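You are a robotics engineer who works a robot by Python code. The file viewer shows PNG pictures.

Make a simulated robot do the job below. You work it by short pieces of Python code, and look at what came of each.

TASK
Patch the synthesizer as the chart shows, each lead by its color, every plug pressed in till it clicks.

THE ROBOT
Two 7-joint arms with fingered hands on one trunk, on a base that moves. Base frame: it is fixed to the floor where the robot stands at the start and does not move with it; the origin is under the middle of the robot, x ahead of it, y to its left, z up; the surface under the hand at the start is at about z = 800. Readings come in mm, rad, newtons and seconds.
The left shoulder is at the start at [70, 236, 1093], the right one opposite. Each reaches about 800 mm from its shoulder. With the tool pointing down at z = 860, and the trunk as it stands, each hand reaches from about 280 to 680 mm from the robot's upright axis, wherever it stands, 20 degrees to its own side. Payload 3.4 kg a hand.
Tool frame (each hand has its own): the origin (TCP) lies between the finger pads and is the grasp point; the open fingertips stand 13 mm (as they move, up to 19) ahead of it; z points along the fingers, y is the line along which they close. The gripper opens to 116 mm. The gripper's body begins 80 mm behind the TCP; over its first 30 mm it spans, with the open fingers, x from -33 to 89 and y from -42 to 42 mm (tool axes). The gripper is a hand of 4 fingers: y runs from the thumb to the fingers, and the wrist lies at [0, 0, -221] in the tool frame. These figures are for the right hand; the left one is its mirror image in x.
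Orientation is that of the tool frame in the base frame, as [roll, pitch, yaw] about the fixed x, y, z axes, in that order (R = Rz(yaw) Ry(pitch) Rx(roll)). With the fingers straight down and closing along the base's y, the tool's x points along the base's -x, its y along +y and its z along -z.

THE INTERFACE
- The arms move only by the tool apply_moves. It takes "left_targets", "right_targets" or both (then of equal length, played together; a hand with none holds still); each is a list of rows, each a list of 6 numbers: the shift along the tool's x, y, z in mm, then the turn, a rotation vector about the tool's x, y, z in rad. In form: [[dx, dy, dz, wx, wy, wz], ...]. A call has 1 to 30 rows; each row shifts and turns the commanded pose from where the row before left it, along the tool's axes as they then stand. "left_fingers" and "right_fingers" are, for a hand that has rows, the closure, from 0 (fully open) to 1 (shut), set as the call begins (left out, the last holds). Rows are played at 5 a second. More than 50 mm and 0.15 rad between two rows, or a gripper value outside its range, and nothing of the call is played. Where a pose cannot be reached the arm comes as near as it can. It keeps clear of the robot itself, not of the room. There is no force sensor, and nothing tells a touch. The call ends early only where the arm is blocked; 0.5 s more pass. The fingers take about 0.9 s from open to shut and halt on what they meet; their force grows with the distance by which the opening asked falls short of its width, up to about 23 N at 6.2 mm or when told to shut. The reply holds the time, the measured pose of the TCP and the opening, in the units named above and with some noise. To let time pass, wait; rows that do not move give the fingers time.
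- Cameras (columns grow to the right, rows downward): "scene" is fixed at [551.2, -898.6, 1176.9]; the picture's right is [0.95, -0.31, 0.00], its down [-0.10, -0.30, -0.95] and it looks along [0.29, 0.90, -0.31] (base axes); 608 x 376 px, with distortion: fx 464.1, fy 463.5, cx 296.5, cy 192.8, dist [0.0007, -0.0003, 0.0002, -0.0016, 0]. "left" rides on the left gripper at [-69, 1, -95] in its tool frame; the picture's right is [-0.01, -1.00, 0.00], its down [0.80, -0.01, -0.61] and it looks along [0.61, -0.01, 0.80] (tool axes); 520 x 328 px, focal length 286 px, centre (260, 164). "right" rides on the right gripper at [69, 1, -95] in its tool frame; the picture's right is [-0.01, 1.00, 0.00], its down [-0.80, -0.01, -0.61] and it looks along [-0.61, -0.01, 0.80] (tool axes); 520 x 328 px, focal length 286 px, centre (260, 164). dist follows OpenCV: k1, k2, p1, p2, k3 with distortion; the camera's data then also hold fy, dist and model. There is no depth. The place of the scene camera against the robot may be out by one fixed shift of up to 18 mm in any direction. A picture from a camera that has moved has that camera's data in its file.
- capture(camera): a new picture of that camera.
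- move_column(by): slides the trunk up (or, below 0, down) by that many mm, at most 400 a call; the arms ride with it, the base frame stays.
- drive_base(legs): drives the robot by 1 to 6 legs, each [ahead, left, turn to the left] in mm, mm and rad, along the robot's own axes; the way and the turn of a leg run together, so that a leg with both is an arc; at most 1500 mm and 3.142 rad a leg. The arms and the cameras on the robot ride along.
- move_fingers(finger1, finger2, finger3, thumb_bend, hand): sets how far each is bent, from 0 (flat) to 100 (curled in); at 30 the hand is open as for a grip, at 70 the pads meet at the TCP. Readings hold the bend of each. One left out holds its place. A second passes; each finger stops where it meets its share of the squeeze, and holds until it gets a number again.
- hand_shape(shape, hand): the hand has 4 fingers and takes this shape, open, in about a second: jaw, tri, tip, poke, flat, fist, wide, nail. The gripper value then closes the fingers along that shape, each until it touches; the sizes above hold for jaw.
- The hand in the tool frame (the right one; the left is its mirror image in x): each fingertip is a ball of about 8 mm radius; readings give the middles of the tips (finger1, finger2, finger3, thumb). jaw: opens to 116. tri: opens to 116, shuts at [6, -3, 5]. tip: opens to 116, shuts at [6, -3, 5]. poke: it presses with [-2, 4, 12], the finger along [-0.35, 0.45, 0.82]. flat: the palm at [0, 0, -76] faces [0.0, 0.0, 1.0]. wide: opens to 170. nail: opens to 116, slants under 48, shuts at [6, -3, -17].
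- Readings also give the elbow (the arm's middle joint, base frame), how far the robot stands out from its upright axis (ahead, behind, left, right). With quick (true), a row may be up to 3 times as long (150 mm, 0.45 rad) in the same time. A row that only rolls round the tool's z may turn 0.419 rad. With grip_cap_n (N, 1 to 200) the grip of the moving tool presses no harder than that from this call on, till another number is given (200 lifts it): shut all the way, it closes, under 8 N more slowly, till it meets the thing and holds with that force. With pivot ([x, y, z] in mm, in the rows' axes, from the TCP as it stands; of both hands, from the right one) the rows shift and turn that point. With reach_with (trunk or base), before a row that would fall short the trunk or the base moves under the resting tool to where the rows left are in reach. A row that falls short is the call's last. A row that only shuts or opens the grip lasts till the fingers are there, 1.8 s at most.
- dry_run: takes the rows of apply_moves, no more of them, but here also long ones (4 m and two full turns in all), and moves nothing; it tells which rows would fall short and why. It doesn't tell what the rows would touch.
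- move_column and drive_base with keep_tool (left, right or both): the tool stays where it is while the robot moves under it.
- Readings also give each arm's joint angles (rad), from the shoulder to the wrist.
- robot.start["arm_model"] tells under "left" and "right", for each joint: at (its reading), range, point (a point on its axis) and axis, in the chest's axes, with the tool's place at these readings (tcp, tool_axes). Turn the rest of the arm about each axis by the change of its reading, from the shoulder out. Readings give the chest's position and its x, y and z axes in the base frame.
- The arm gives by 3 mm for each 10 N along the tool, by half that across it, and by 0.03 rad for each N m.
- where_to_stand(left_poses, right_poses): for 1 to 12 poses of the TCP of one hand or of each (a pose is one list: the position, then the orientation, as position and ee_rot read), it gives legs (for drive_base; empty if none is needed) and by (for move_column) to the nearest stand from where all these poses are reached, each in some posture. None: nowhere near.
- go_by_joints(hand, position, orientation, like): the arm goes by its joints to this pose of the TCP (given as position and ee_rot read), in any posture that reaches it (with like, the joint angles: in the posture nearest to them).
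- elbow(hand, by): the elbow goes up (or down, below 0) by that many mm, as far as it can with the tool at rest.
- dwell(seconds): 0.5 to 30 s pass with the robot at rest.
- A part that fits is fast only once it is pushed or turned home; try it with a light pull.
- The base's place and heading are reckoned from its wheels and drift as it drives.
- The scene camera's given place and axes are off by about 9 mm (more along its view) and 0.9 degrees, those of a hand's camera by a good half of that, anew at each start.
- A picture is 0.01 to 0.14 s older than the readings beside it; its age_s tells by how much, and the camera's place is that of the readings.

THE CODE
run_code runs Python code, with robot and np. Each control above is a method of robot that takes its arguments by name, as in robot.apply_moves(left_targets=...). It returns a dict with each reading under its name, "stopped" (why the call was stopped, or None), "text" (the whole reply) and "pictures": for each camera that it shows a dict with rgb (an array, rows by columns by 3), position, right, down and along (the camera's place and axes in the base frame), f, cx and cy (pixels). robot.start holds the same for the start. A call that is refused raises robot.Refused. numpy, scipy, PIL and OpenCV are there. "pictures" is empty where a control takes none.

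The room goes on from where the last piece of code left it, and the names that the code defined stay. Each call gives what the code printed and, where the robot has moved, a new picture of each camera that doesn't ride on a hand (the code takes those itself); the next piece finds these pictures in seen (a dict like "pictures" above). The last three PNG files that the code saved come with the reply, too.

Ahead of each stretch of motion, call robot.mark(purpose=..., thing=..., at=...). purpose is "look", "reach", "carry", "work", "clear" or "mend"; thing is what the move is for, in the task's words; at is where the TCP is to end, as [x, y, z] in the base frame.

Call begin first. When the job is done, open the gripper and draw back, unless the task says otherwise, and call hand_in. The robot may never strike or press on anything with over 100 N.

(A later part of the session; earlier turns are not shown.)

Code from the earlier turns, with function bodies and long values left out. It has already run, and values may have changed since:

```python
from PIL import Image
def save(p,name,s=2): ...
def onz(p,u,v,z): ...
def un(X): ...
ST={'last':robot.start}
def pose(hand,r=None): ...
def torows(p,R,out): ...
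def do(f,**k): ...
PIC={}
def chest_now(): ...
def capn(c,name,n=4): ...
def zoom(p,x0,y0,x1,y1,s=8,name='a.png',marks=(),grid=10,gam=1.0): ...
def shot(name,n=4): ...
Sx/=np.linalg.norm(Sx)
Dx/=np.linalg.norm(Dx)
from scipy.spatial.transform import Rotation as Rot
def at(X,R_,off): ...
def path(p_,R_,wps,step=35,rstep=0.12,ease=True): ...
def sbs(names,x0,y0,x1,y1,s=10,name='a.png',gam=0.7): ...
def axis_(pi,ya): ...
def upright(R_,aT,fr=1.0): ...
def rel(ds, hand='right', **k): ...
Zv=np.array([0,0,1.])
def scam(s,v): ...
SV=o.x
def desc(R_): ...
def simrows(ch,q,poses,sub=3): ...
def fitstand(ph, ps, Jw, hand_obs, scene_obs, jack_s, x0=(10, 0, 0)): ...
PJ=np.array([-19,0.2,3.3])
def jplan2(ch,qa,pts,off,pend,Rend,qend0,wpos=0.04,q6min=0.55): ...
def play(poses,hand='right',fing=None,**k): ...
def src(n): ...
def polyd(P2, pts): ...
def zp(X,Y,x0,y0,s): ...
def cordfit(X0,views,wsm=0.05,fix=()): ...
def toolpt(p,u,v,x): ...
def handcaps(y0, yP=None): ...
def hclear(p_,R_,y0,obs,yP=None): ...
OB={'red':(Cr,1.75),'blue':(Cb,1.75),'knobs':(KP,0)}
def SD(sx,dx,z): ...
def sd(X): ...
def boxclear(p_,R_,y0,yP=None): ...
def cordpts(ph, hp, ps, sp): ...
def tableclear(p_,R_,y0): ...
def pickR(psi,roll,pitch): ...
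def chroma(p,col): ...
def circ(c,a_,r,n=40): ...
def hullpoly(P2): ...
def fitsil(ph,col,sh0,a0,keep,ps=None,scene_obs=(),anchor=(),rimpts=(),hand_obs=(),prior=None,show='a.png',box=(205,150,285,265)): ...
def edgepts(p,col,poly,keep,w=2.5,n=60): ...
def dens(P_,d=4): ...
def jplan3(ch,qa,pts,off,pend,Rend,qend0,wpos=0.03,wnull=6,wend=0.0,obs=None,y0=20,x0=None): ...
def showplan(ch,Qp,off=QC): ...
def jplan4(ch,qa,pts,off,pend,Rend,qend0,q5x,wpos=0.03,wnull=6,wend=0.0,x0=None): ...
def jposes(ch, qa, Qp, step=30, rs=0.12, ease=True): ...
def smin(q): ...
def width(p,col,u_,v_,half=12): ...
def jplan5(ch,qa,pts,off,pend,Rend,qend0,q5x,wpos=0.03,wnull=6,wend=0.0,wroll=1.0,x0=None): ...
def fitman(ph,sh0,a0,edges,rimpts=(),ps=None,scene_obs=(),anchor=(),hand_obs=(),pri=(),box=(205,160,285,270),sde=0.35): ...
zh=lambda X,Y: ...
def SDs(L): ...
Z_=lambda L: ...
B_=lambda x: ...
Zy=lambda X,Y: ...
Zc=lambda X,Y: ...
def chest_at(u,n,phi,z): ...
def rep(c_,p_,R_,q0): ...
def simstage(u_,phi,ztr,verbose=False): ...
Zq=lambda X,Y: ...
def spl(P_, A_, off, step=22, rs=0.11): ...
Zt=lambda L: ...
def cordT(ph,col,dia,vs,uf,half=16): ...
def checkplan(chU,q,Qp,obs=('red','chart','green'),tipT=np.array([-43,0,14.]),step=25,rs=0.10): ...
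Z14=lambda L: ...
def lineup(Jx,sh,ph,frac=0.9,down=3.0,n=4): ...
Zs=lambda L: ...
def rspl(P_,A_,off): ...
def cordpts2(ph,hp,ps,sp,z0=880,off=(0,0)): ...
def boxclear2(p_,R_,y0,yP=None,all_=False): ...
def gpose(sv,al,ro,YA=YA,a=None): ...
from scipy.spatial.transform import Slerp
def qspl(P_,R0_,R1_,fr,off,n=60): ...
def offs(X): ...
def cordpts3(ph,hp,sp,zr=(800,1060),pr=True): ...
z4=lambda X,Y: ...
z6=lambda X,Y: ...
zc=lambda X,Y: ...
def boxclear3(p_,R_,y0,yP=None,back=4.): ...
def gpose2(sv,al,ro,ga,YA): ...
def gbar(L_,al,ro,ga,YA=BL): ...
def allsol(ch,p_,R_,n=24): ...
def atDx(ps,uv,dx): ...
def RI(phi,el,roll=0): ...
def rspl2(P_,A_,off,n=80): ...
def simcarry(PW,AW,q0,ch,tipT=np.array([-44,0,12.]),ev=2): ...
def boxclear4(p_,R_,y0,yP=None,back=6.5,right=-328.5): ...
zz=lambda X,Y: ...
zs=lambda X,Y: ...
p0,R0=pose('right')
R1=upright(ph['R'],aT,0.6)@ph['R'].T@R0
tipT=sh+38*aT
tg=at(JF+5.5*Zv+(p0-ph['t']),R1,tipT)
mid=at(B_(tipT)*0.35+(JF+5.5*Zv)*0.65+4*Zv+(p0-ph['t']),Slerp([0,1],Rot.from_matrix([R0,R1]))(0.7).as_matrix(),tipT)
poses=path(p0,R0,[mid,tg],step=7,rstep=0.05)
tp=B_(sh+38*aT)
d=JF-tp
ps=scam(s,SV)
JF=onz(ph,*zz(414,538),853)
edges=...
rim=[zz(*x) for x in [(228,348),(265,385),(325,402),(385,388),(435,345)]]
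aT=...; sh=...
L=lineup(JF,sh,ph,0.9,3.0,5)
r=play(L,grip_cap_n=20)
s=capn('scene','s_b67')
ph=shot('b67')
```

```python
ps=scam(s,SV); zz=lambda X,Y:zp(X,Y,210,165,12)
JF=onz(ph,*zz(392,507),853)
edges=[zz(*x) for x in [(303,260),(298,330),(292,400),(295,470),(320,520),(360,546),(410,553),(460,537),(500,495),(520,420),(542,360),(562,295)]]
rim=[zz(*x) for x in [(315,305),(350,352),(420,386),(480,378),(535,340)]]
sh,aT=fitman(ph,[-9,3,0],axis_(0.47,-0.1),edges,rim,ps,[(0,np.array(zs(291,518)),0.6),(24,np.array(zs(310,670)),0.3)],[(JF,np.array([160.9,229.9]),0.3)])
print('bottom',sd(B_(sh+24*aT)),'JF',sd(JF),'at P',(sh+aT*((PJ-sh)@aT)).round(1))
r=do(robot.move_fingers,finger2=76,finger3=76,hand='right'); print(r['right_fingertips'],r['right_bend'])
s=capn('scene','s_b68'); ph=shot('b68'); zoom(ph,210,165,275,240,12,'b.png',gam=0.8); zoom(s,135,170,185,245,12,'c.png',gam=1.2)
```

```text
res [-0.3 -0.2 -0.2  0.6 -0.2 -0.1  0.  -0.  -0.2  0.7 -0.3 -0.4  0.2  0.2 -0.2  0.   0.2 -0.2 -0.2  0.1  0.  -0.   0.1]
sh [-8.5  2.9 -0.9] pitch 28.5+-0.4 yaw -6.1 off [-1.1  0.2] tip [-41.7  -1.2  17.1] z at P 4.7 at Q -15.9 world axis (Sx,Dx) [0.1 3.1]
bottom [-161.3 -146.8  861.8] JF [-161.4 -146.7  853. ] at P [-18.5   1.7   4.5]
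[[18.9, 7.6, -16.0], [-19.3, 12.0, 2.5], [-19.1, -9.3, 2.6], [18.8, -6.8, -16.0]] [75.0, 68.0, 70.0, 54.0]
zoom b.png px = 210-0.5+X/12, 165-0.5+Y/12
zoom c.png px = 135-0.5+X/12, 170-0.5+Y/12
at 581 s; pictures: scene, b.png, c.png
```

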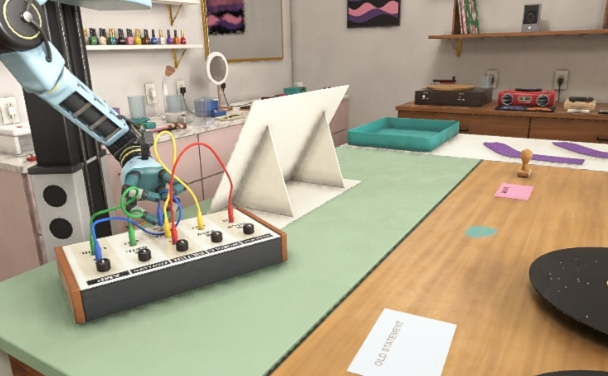

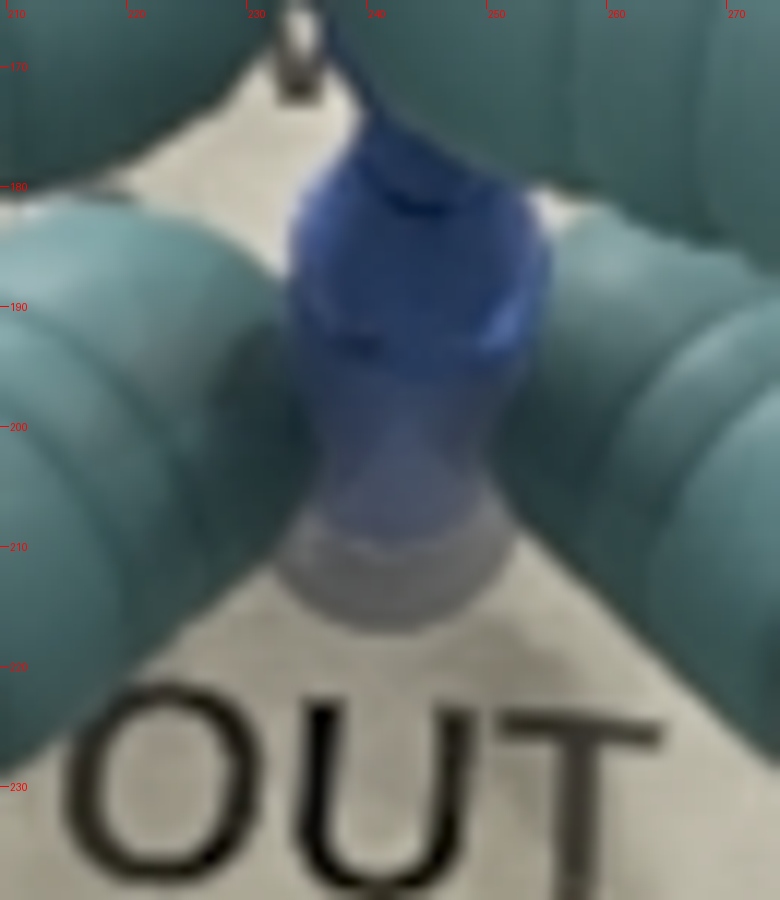

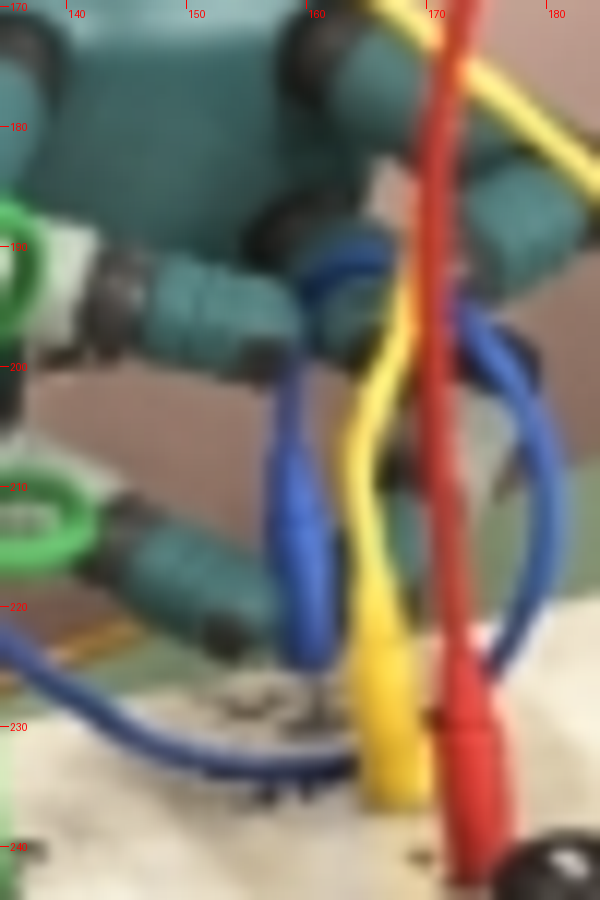

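```python
Pw=B_(np.array([-19.2,1.3,2.6])); print(sd(JF),sd(Pw))
dh=(JF-Pw)*np.array([1,1,0])*0.35
robot.mark(purpose='work',thing='blue plug into FILTER OUT',at=[float(x) for x in ph['t']-11.5*Zv])
r=rel([dh*0.5-2*Zv,dh*0.5-3.5*Zv,-3.5*Zv,-2.5*Zv,np.zeros(3)])
s=capn('scene','s_b69'); ph=shot('b69'); save(ph,'a.png'); zoom(ph,210,165,275,240,12,'b.png',gam=0.7); zoom(s,135,170,185,245,12,'c.png',gam=1.0)
```

```text
[-161.4 -146.7  853. ] [-160.5 -149.7  874.8]
t 582.1 None un [393.  407.8 883.5] tips [[18.5, 7.7, -17.3], [-19.3, 12.0, 2.5], [-18.8, -9.2, 0.8], [18.8, -6.8, -16.0]]
zoom b.png px = 210-0.5+X/12, 165-0.5+Y/12
zoom c.png px = 135-0.5+X/12, 170-0.5+Y/12
at 582 s; pictures: scene, a.png, b.png, c.png
```

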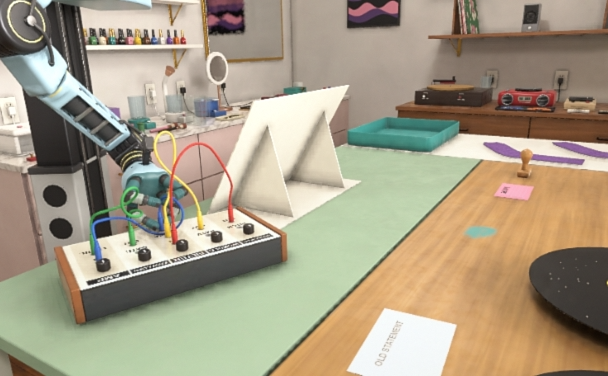

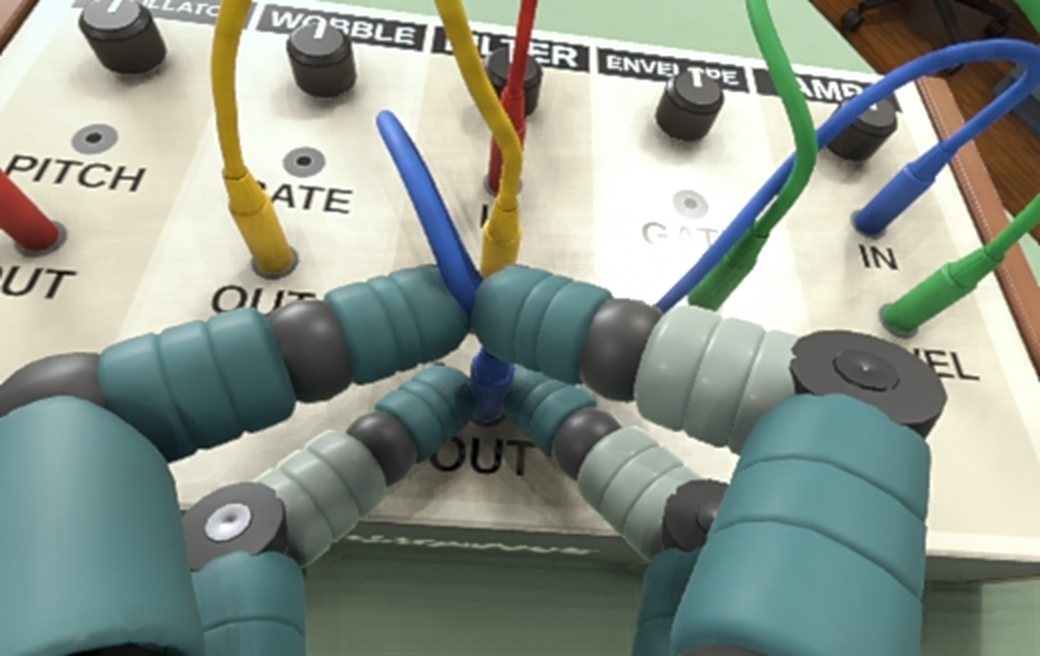

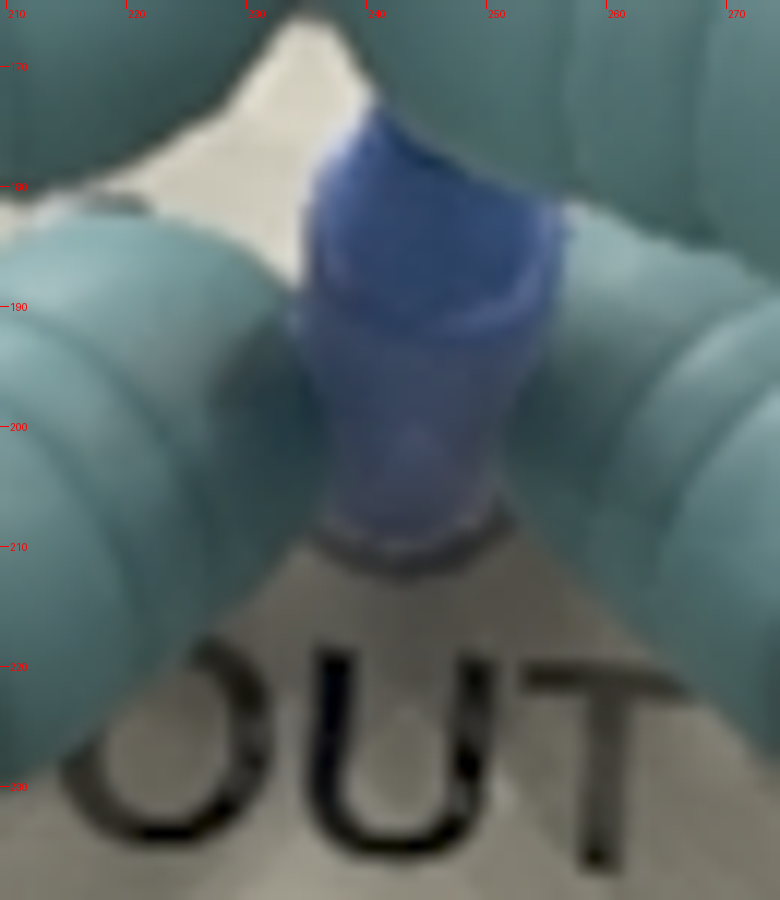

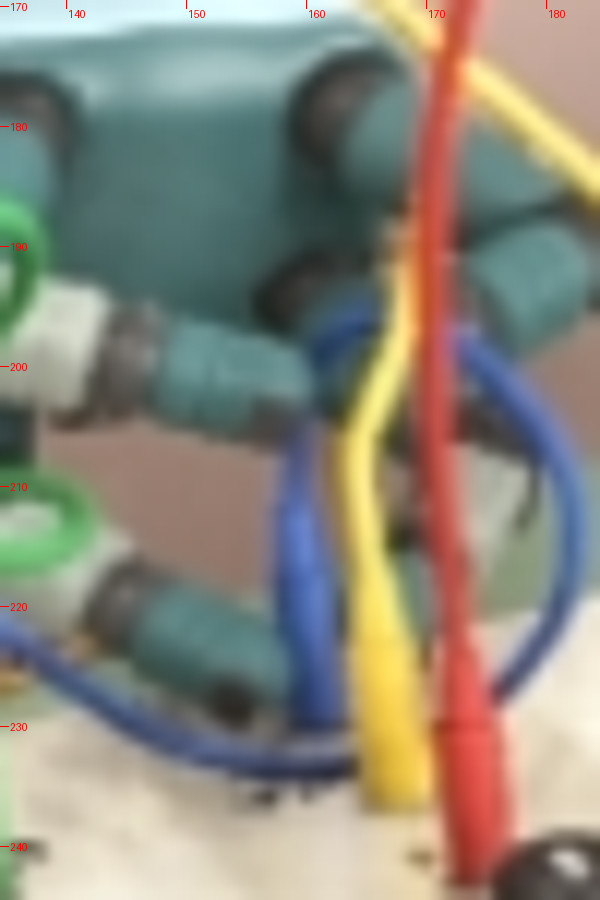

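```python
r=rel([-1.5*Zv,-1.5*Zv,np.zeros(3)]); pa=shot('b70'); sa=capn('scene','s_b70')
r=rel([2*Zv,2.5*Zv,2.3*Zv,np.zeros(3)]); pb=shot('b71'); sb=capn('scene','s_b71')
print([un(PIC[k]['t'])[2].round(1) for k in ('b69','b70','b71')])
sbs(['b69','b70','b71'],222,175,266,228,9,'a.png',gam=0.55); sbs(['s_b69','s_b70','s_b71'],148,200,178,242,12,'b.png',gam=0.9)
```

```text
t 582.8 None un [393.6 406.8 881.2] tips [[18.5, 7.7, -17.3], [-19.3, 12.0, 2.5], [-18.8, -9.2, 0.8], [18.8, -6.8, -16.0]]
t 583.9 None un [391.3 407.7 882.8] tips [[18.5, 7.7, -17.3], [-19.3, 12.0, 2.5], [-19.1, -10.2, 1.9], [18.8, -6.8, -16.0]]
[np.float64(883.4), np.float64(881.8), np.float64(883.0)]
at 584 s; pictures: scene, a.png, b.png
```

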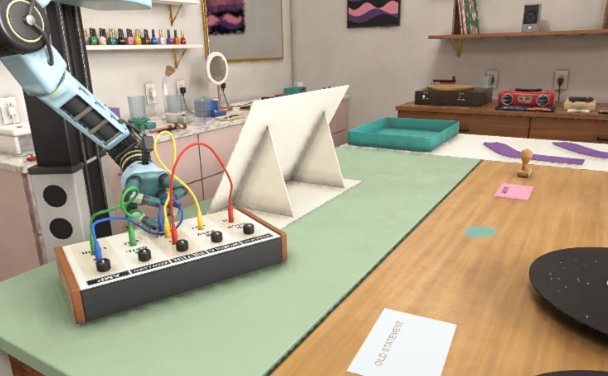

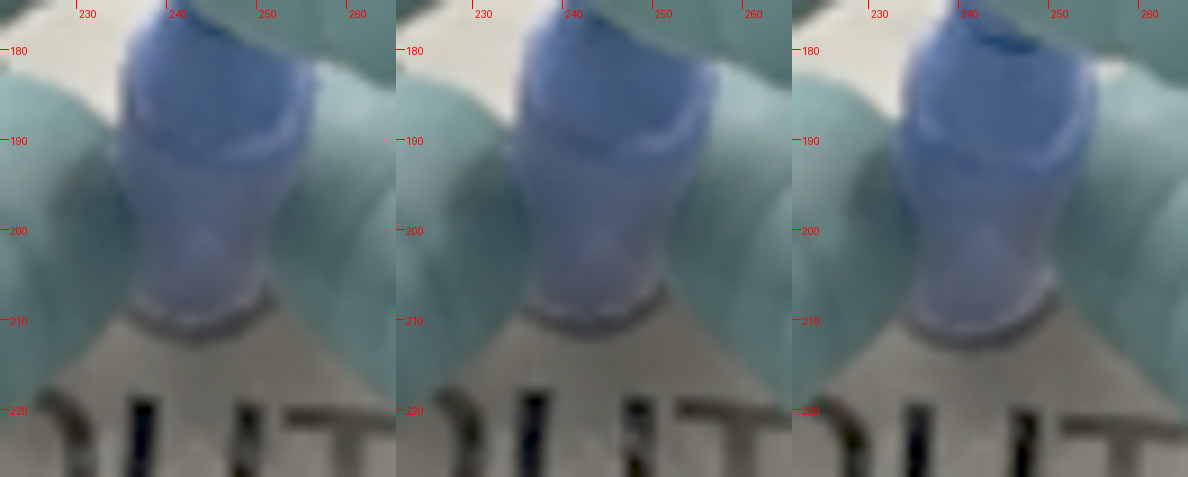

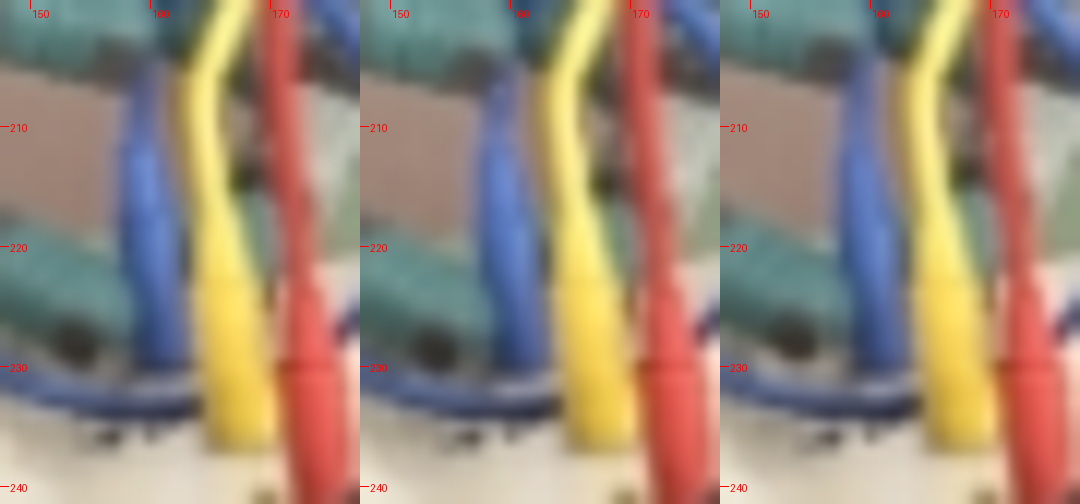

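```python
p0,R0=pose('right')
back=-R0[:,2]; backh=back*np.array([1,1,0]); backh/=np.linalg.norm(backh)
Re=RI(-24,20); tg=p0+backh*125+75*Zv
robot.mark(purpose='clear',thing='blue lead',at=[float(x) for x in tg])
poses=[(p0,R0),(p0+1.5*Zv,R0)]+path(p0+1.5*Zv,R0,[(p0+backh*40+12*Zv,R0),(p0+backh*85+40*Zv,Slerp([0,1],Rot.from_matrix([R0,Re]))(0.5).as_matrix()),(tg,Re)],step=20)
q=np.array(ST['last']['right_joint angles']); Qs,e=simrows(chest_now(),q,poses); print(e,Qs[-1].round(2),hclear(*poses[-1],26,{k:OB[k] for k in ('chart','green')}))
print(robot.dry_run(right_targets=torows(p0,R0,poses))['text'])
```

```text
0.00019060064701750595 [-0.4   0.59 -1.15  1.79 -1.03 -2.   -2.38] {'chart': (np.float64(117.3), 'P-p'), 'green': (np.float64(179.8), 'P+n')}
every row is in reach
right fingertips at the last pose, as now bent (base frame): [[517.0, 58.0, 982.0], [515.0, 52.0, 940.0], [536.0, 58.0, 940.0], [532.0, 61.0, 982.0]]
at 584 s; pictures: scene
```

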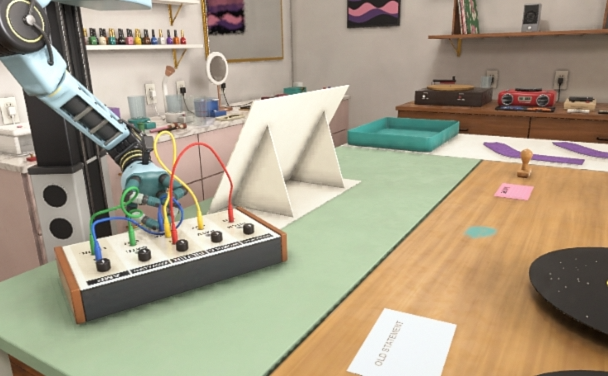

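```python
Re=RI(-24,28)
poses=[(p0,R0),(p0,R0)]+path(p0,R0,[(p0+backh*40+12*Zv,R0),(p0+backh*85+40*Zv,Slerp([0,1],Rot.from_matrix([R0,Re]))(0.5).as_matrix()),(tg,Re)],step=20)
r=play(poses,fing=0.6)
s=capn('scene','s_b72'); ph=shot('b72'); save(ph,'a.png'); zoom(s,60,110,290,330,4,'b.png')
```

```text
t 586.9 None [443.1 292.7 958.9] [441.  293.  957.8] [-0.571, 0.59, -0.97, 1.925, -1.059, -1.848, -2.47]
zoom b.png px = 60-0.5+X/4, 110-0.5+Y/4
at 587 s; pictures: scene, a.png, b.png
```

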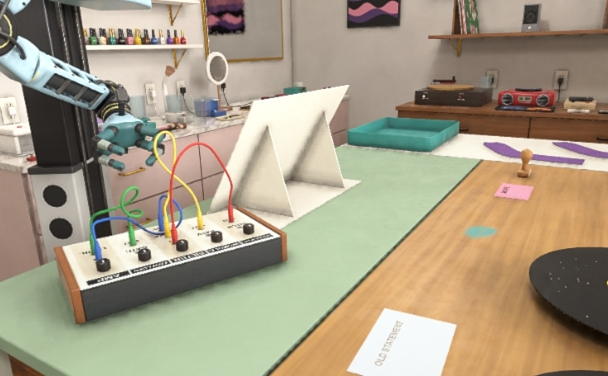

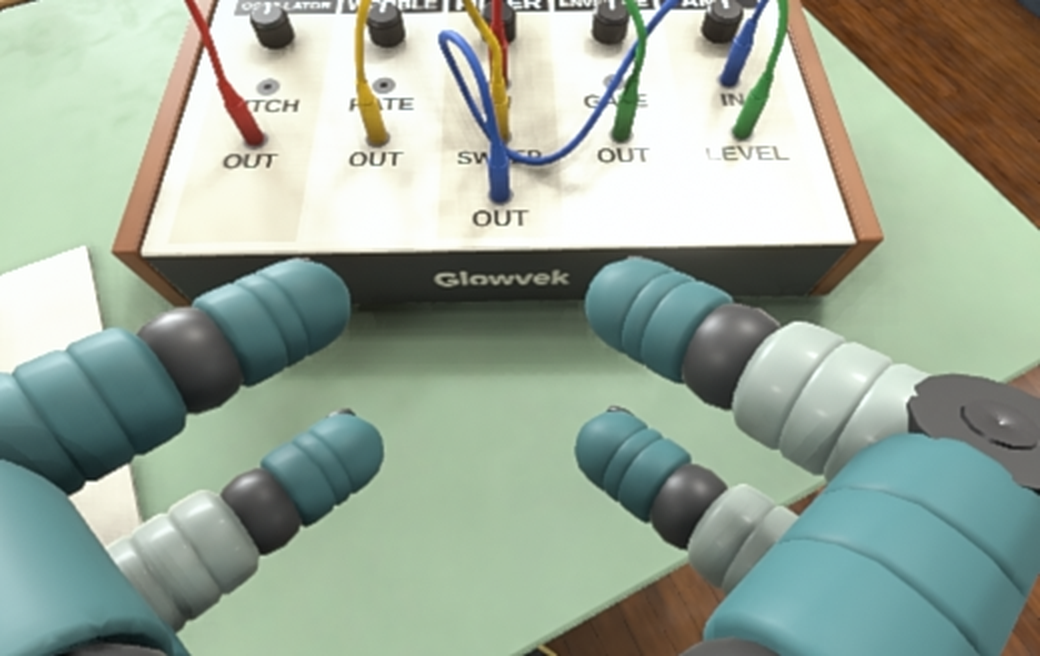

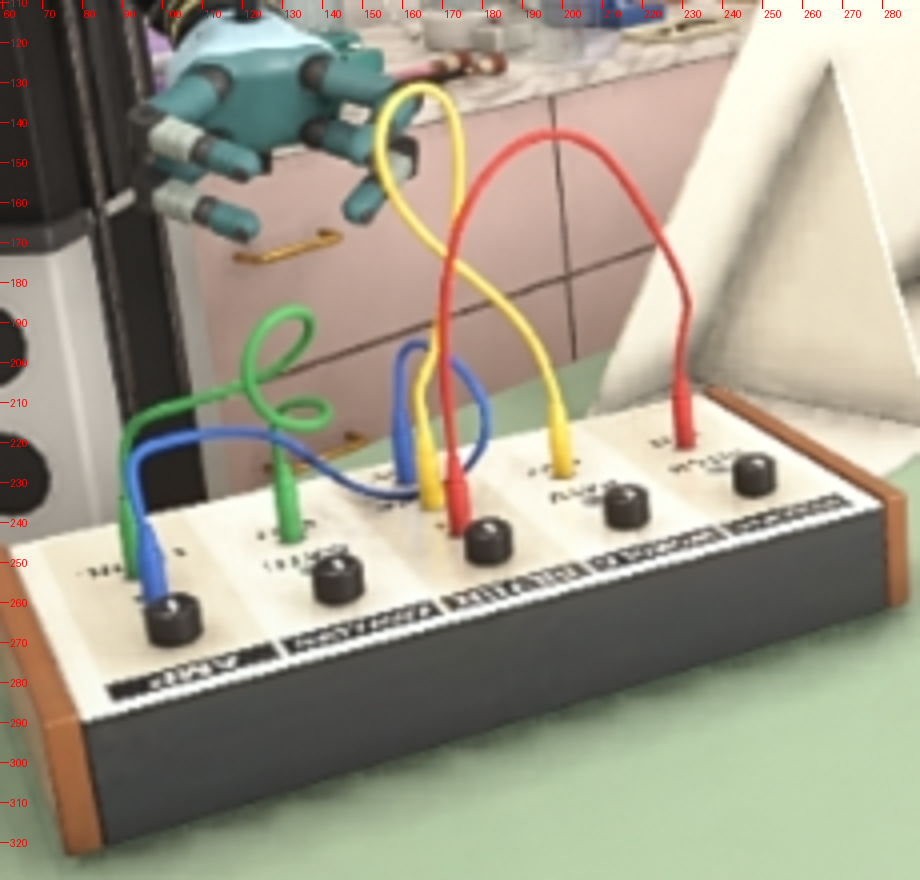

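```python
ph=shot('fin',8); s=capn('scene','s_fin',8)
zoom(ph,100,0,410,120,4,'a.png',gam=1.1)
s0=robot.start['pictures']['scene']
a0=s0['rgb'].astype(float); a1=s['rgb'].astype(float)
im=np.vstack([np.hstack([a0,a1]),np.hstack([np.clip(np.abs(a0-a1)*3,0,255),np.zeros_like(a0)])]).astype('uint8'); Image.fromarray(im).save('b.png')
zoom(s,80,195,260,275,7,'c.png',gam=1.2)
r=ST['last']; print(r['right_finger_gap'],r['left_finger_gap'])
```

```text
zoom a.png px = 100-0.5+X/4, 0-0.5+Y/4
zoom c.png px = 80-0.5+X/7, 195-0.5+Y/7
46.4 115.7
at 587 s; pictures: a.png, b.png, c.png
```

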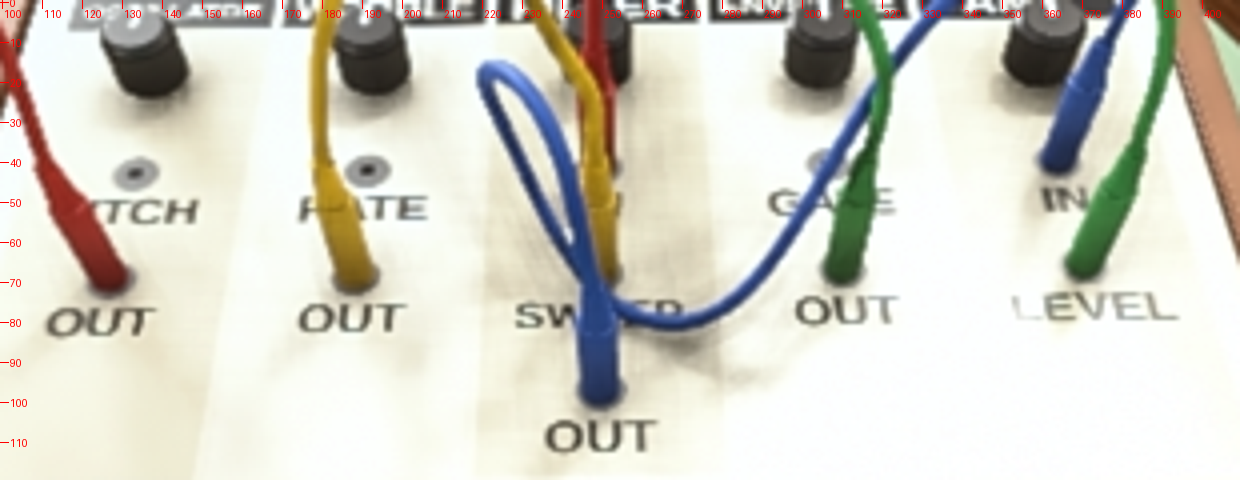

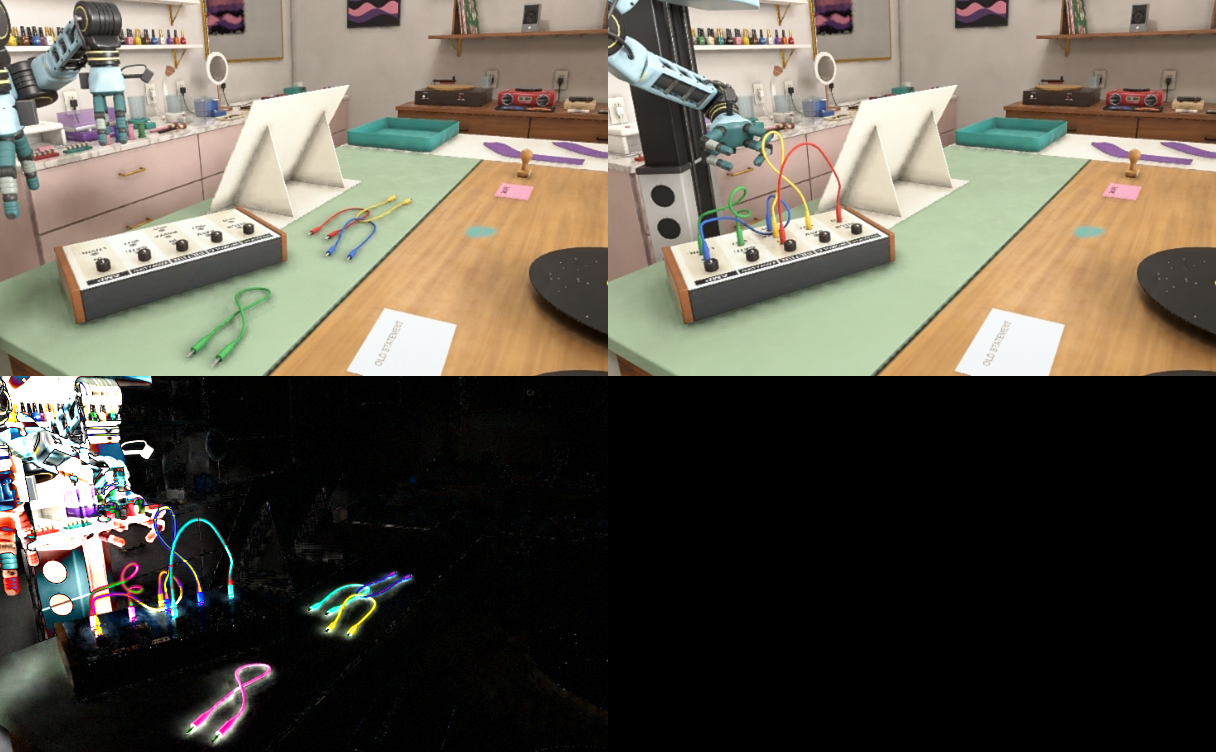

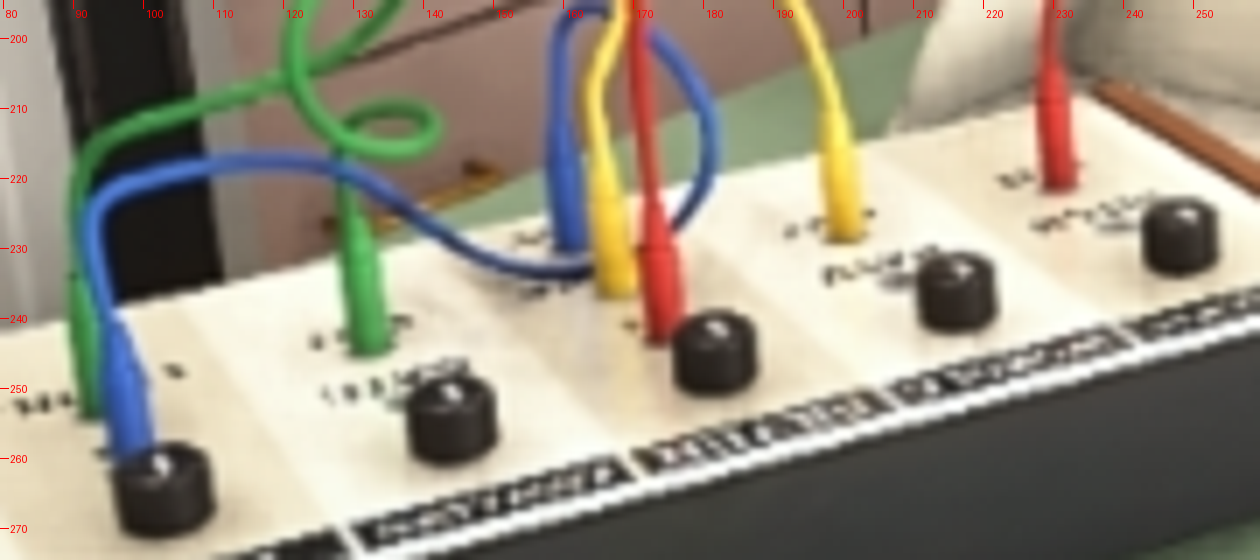

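Request:
hand_in()

```text
Handed in.
```

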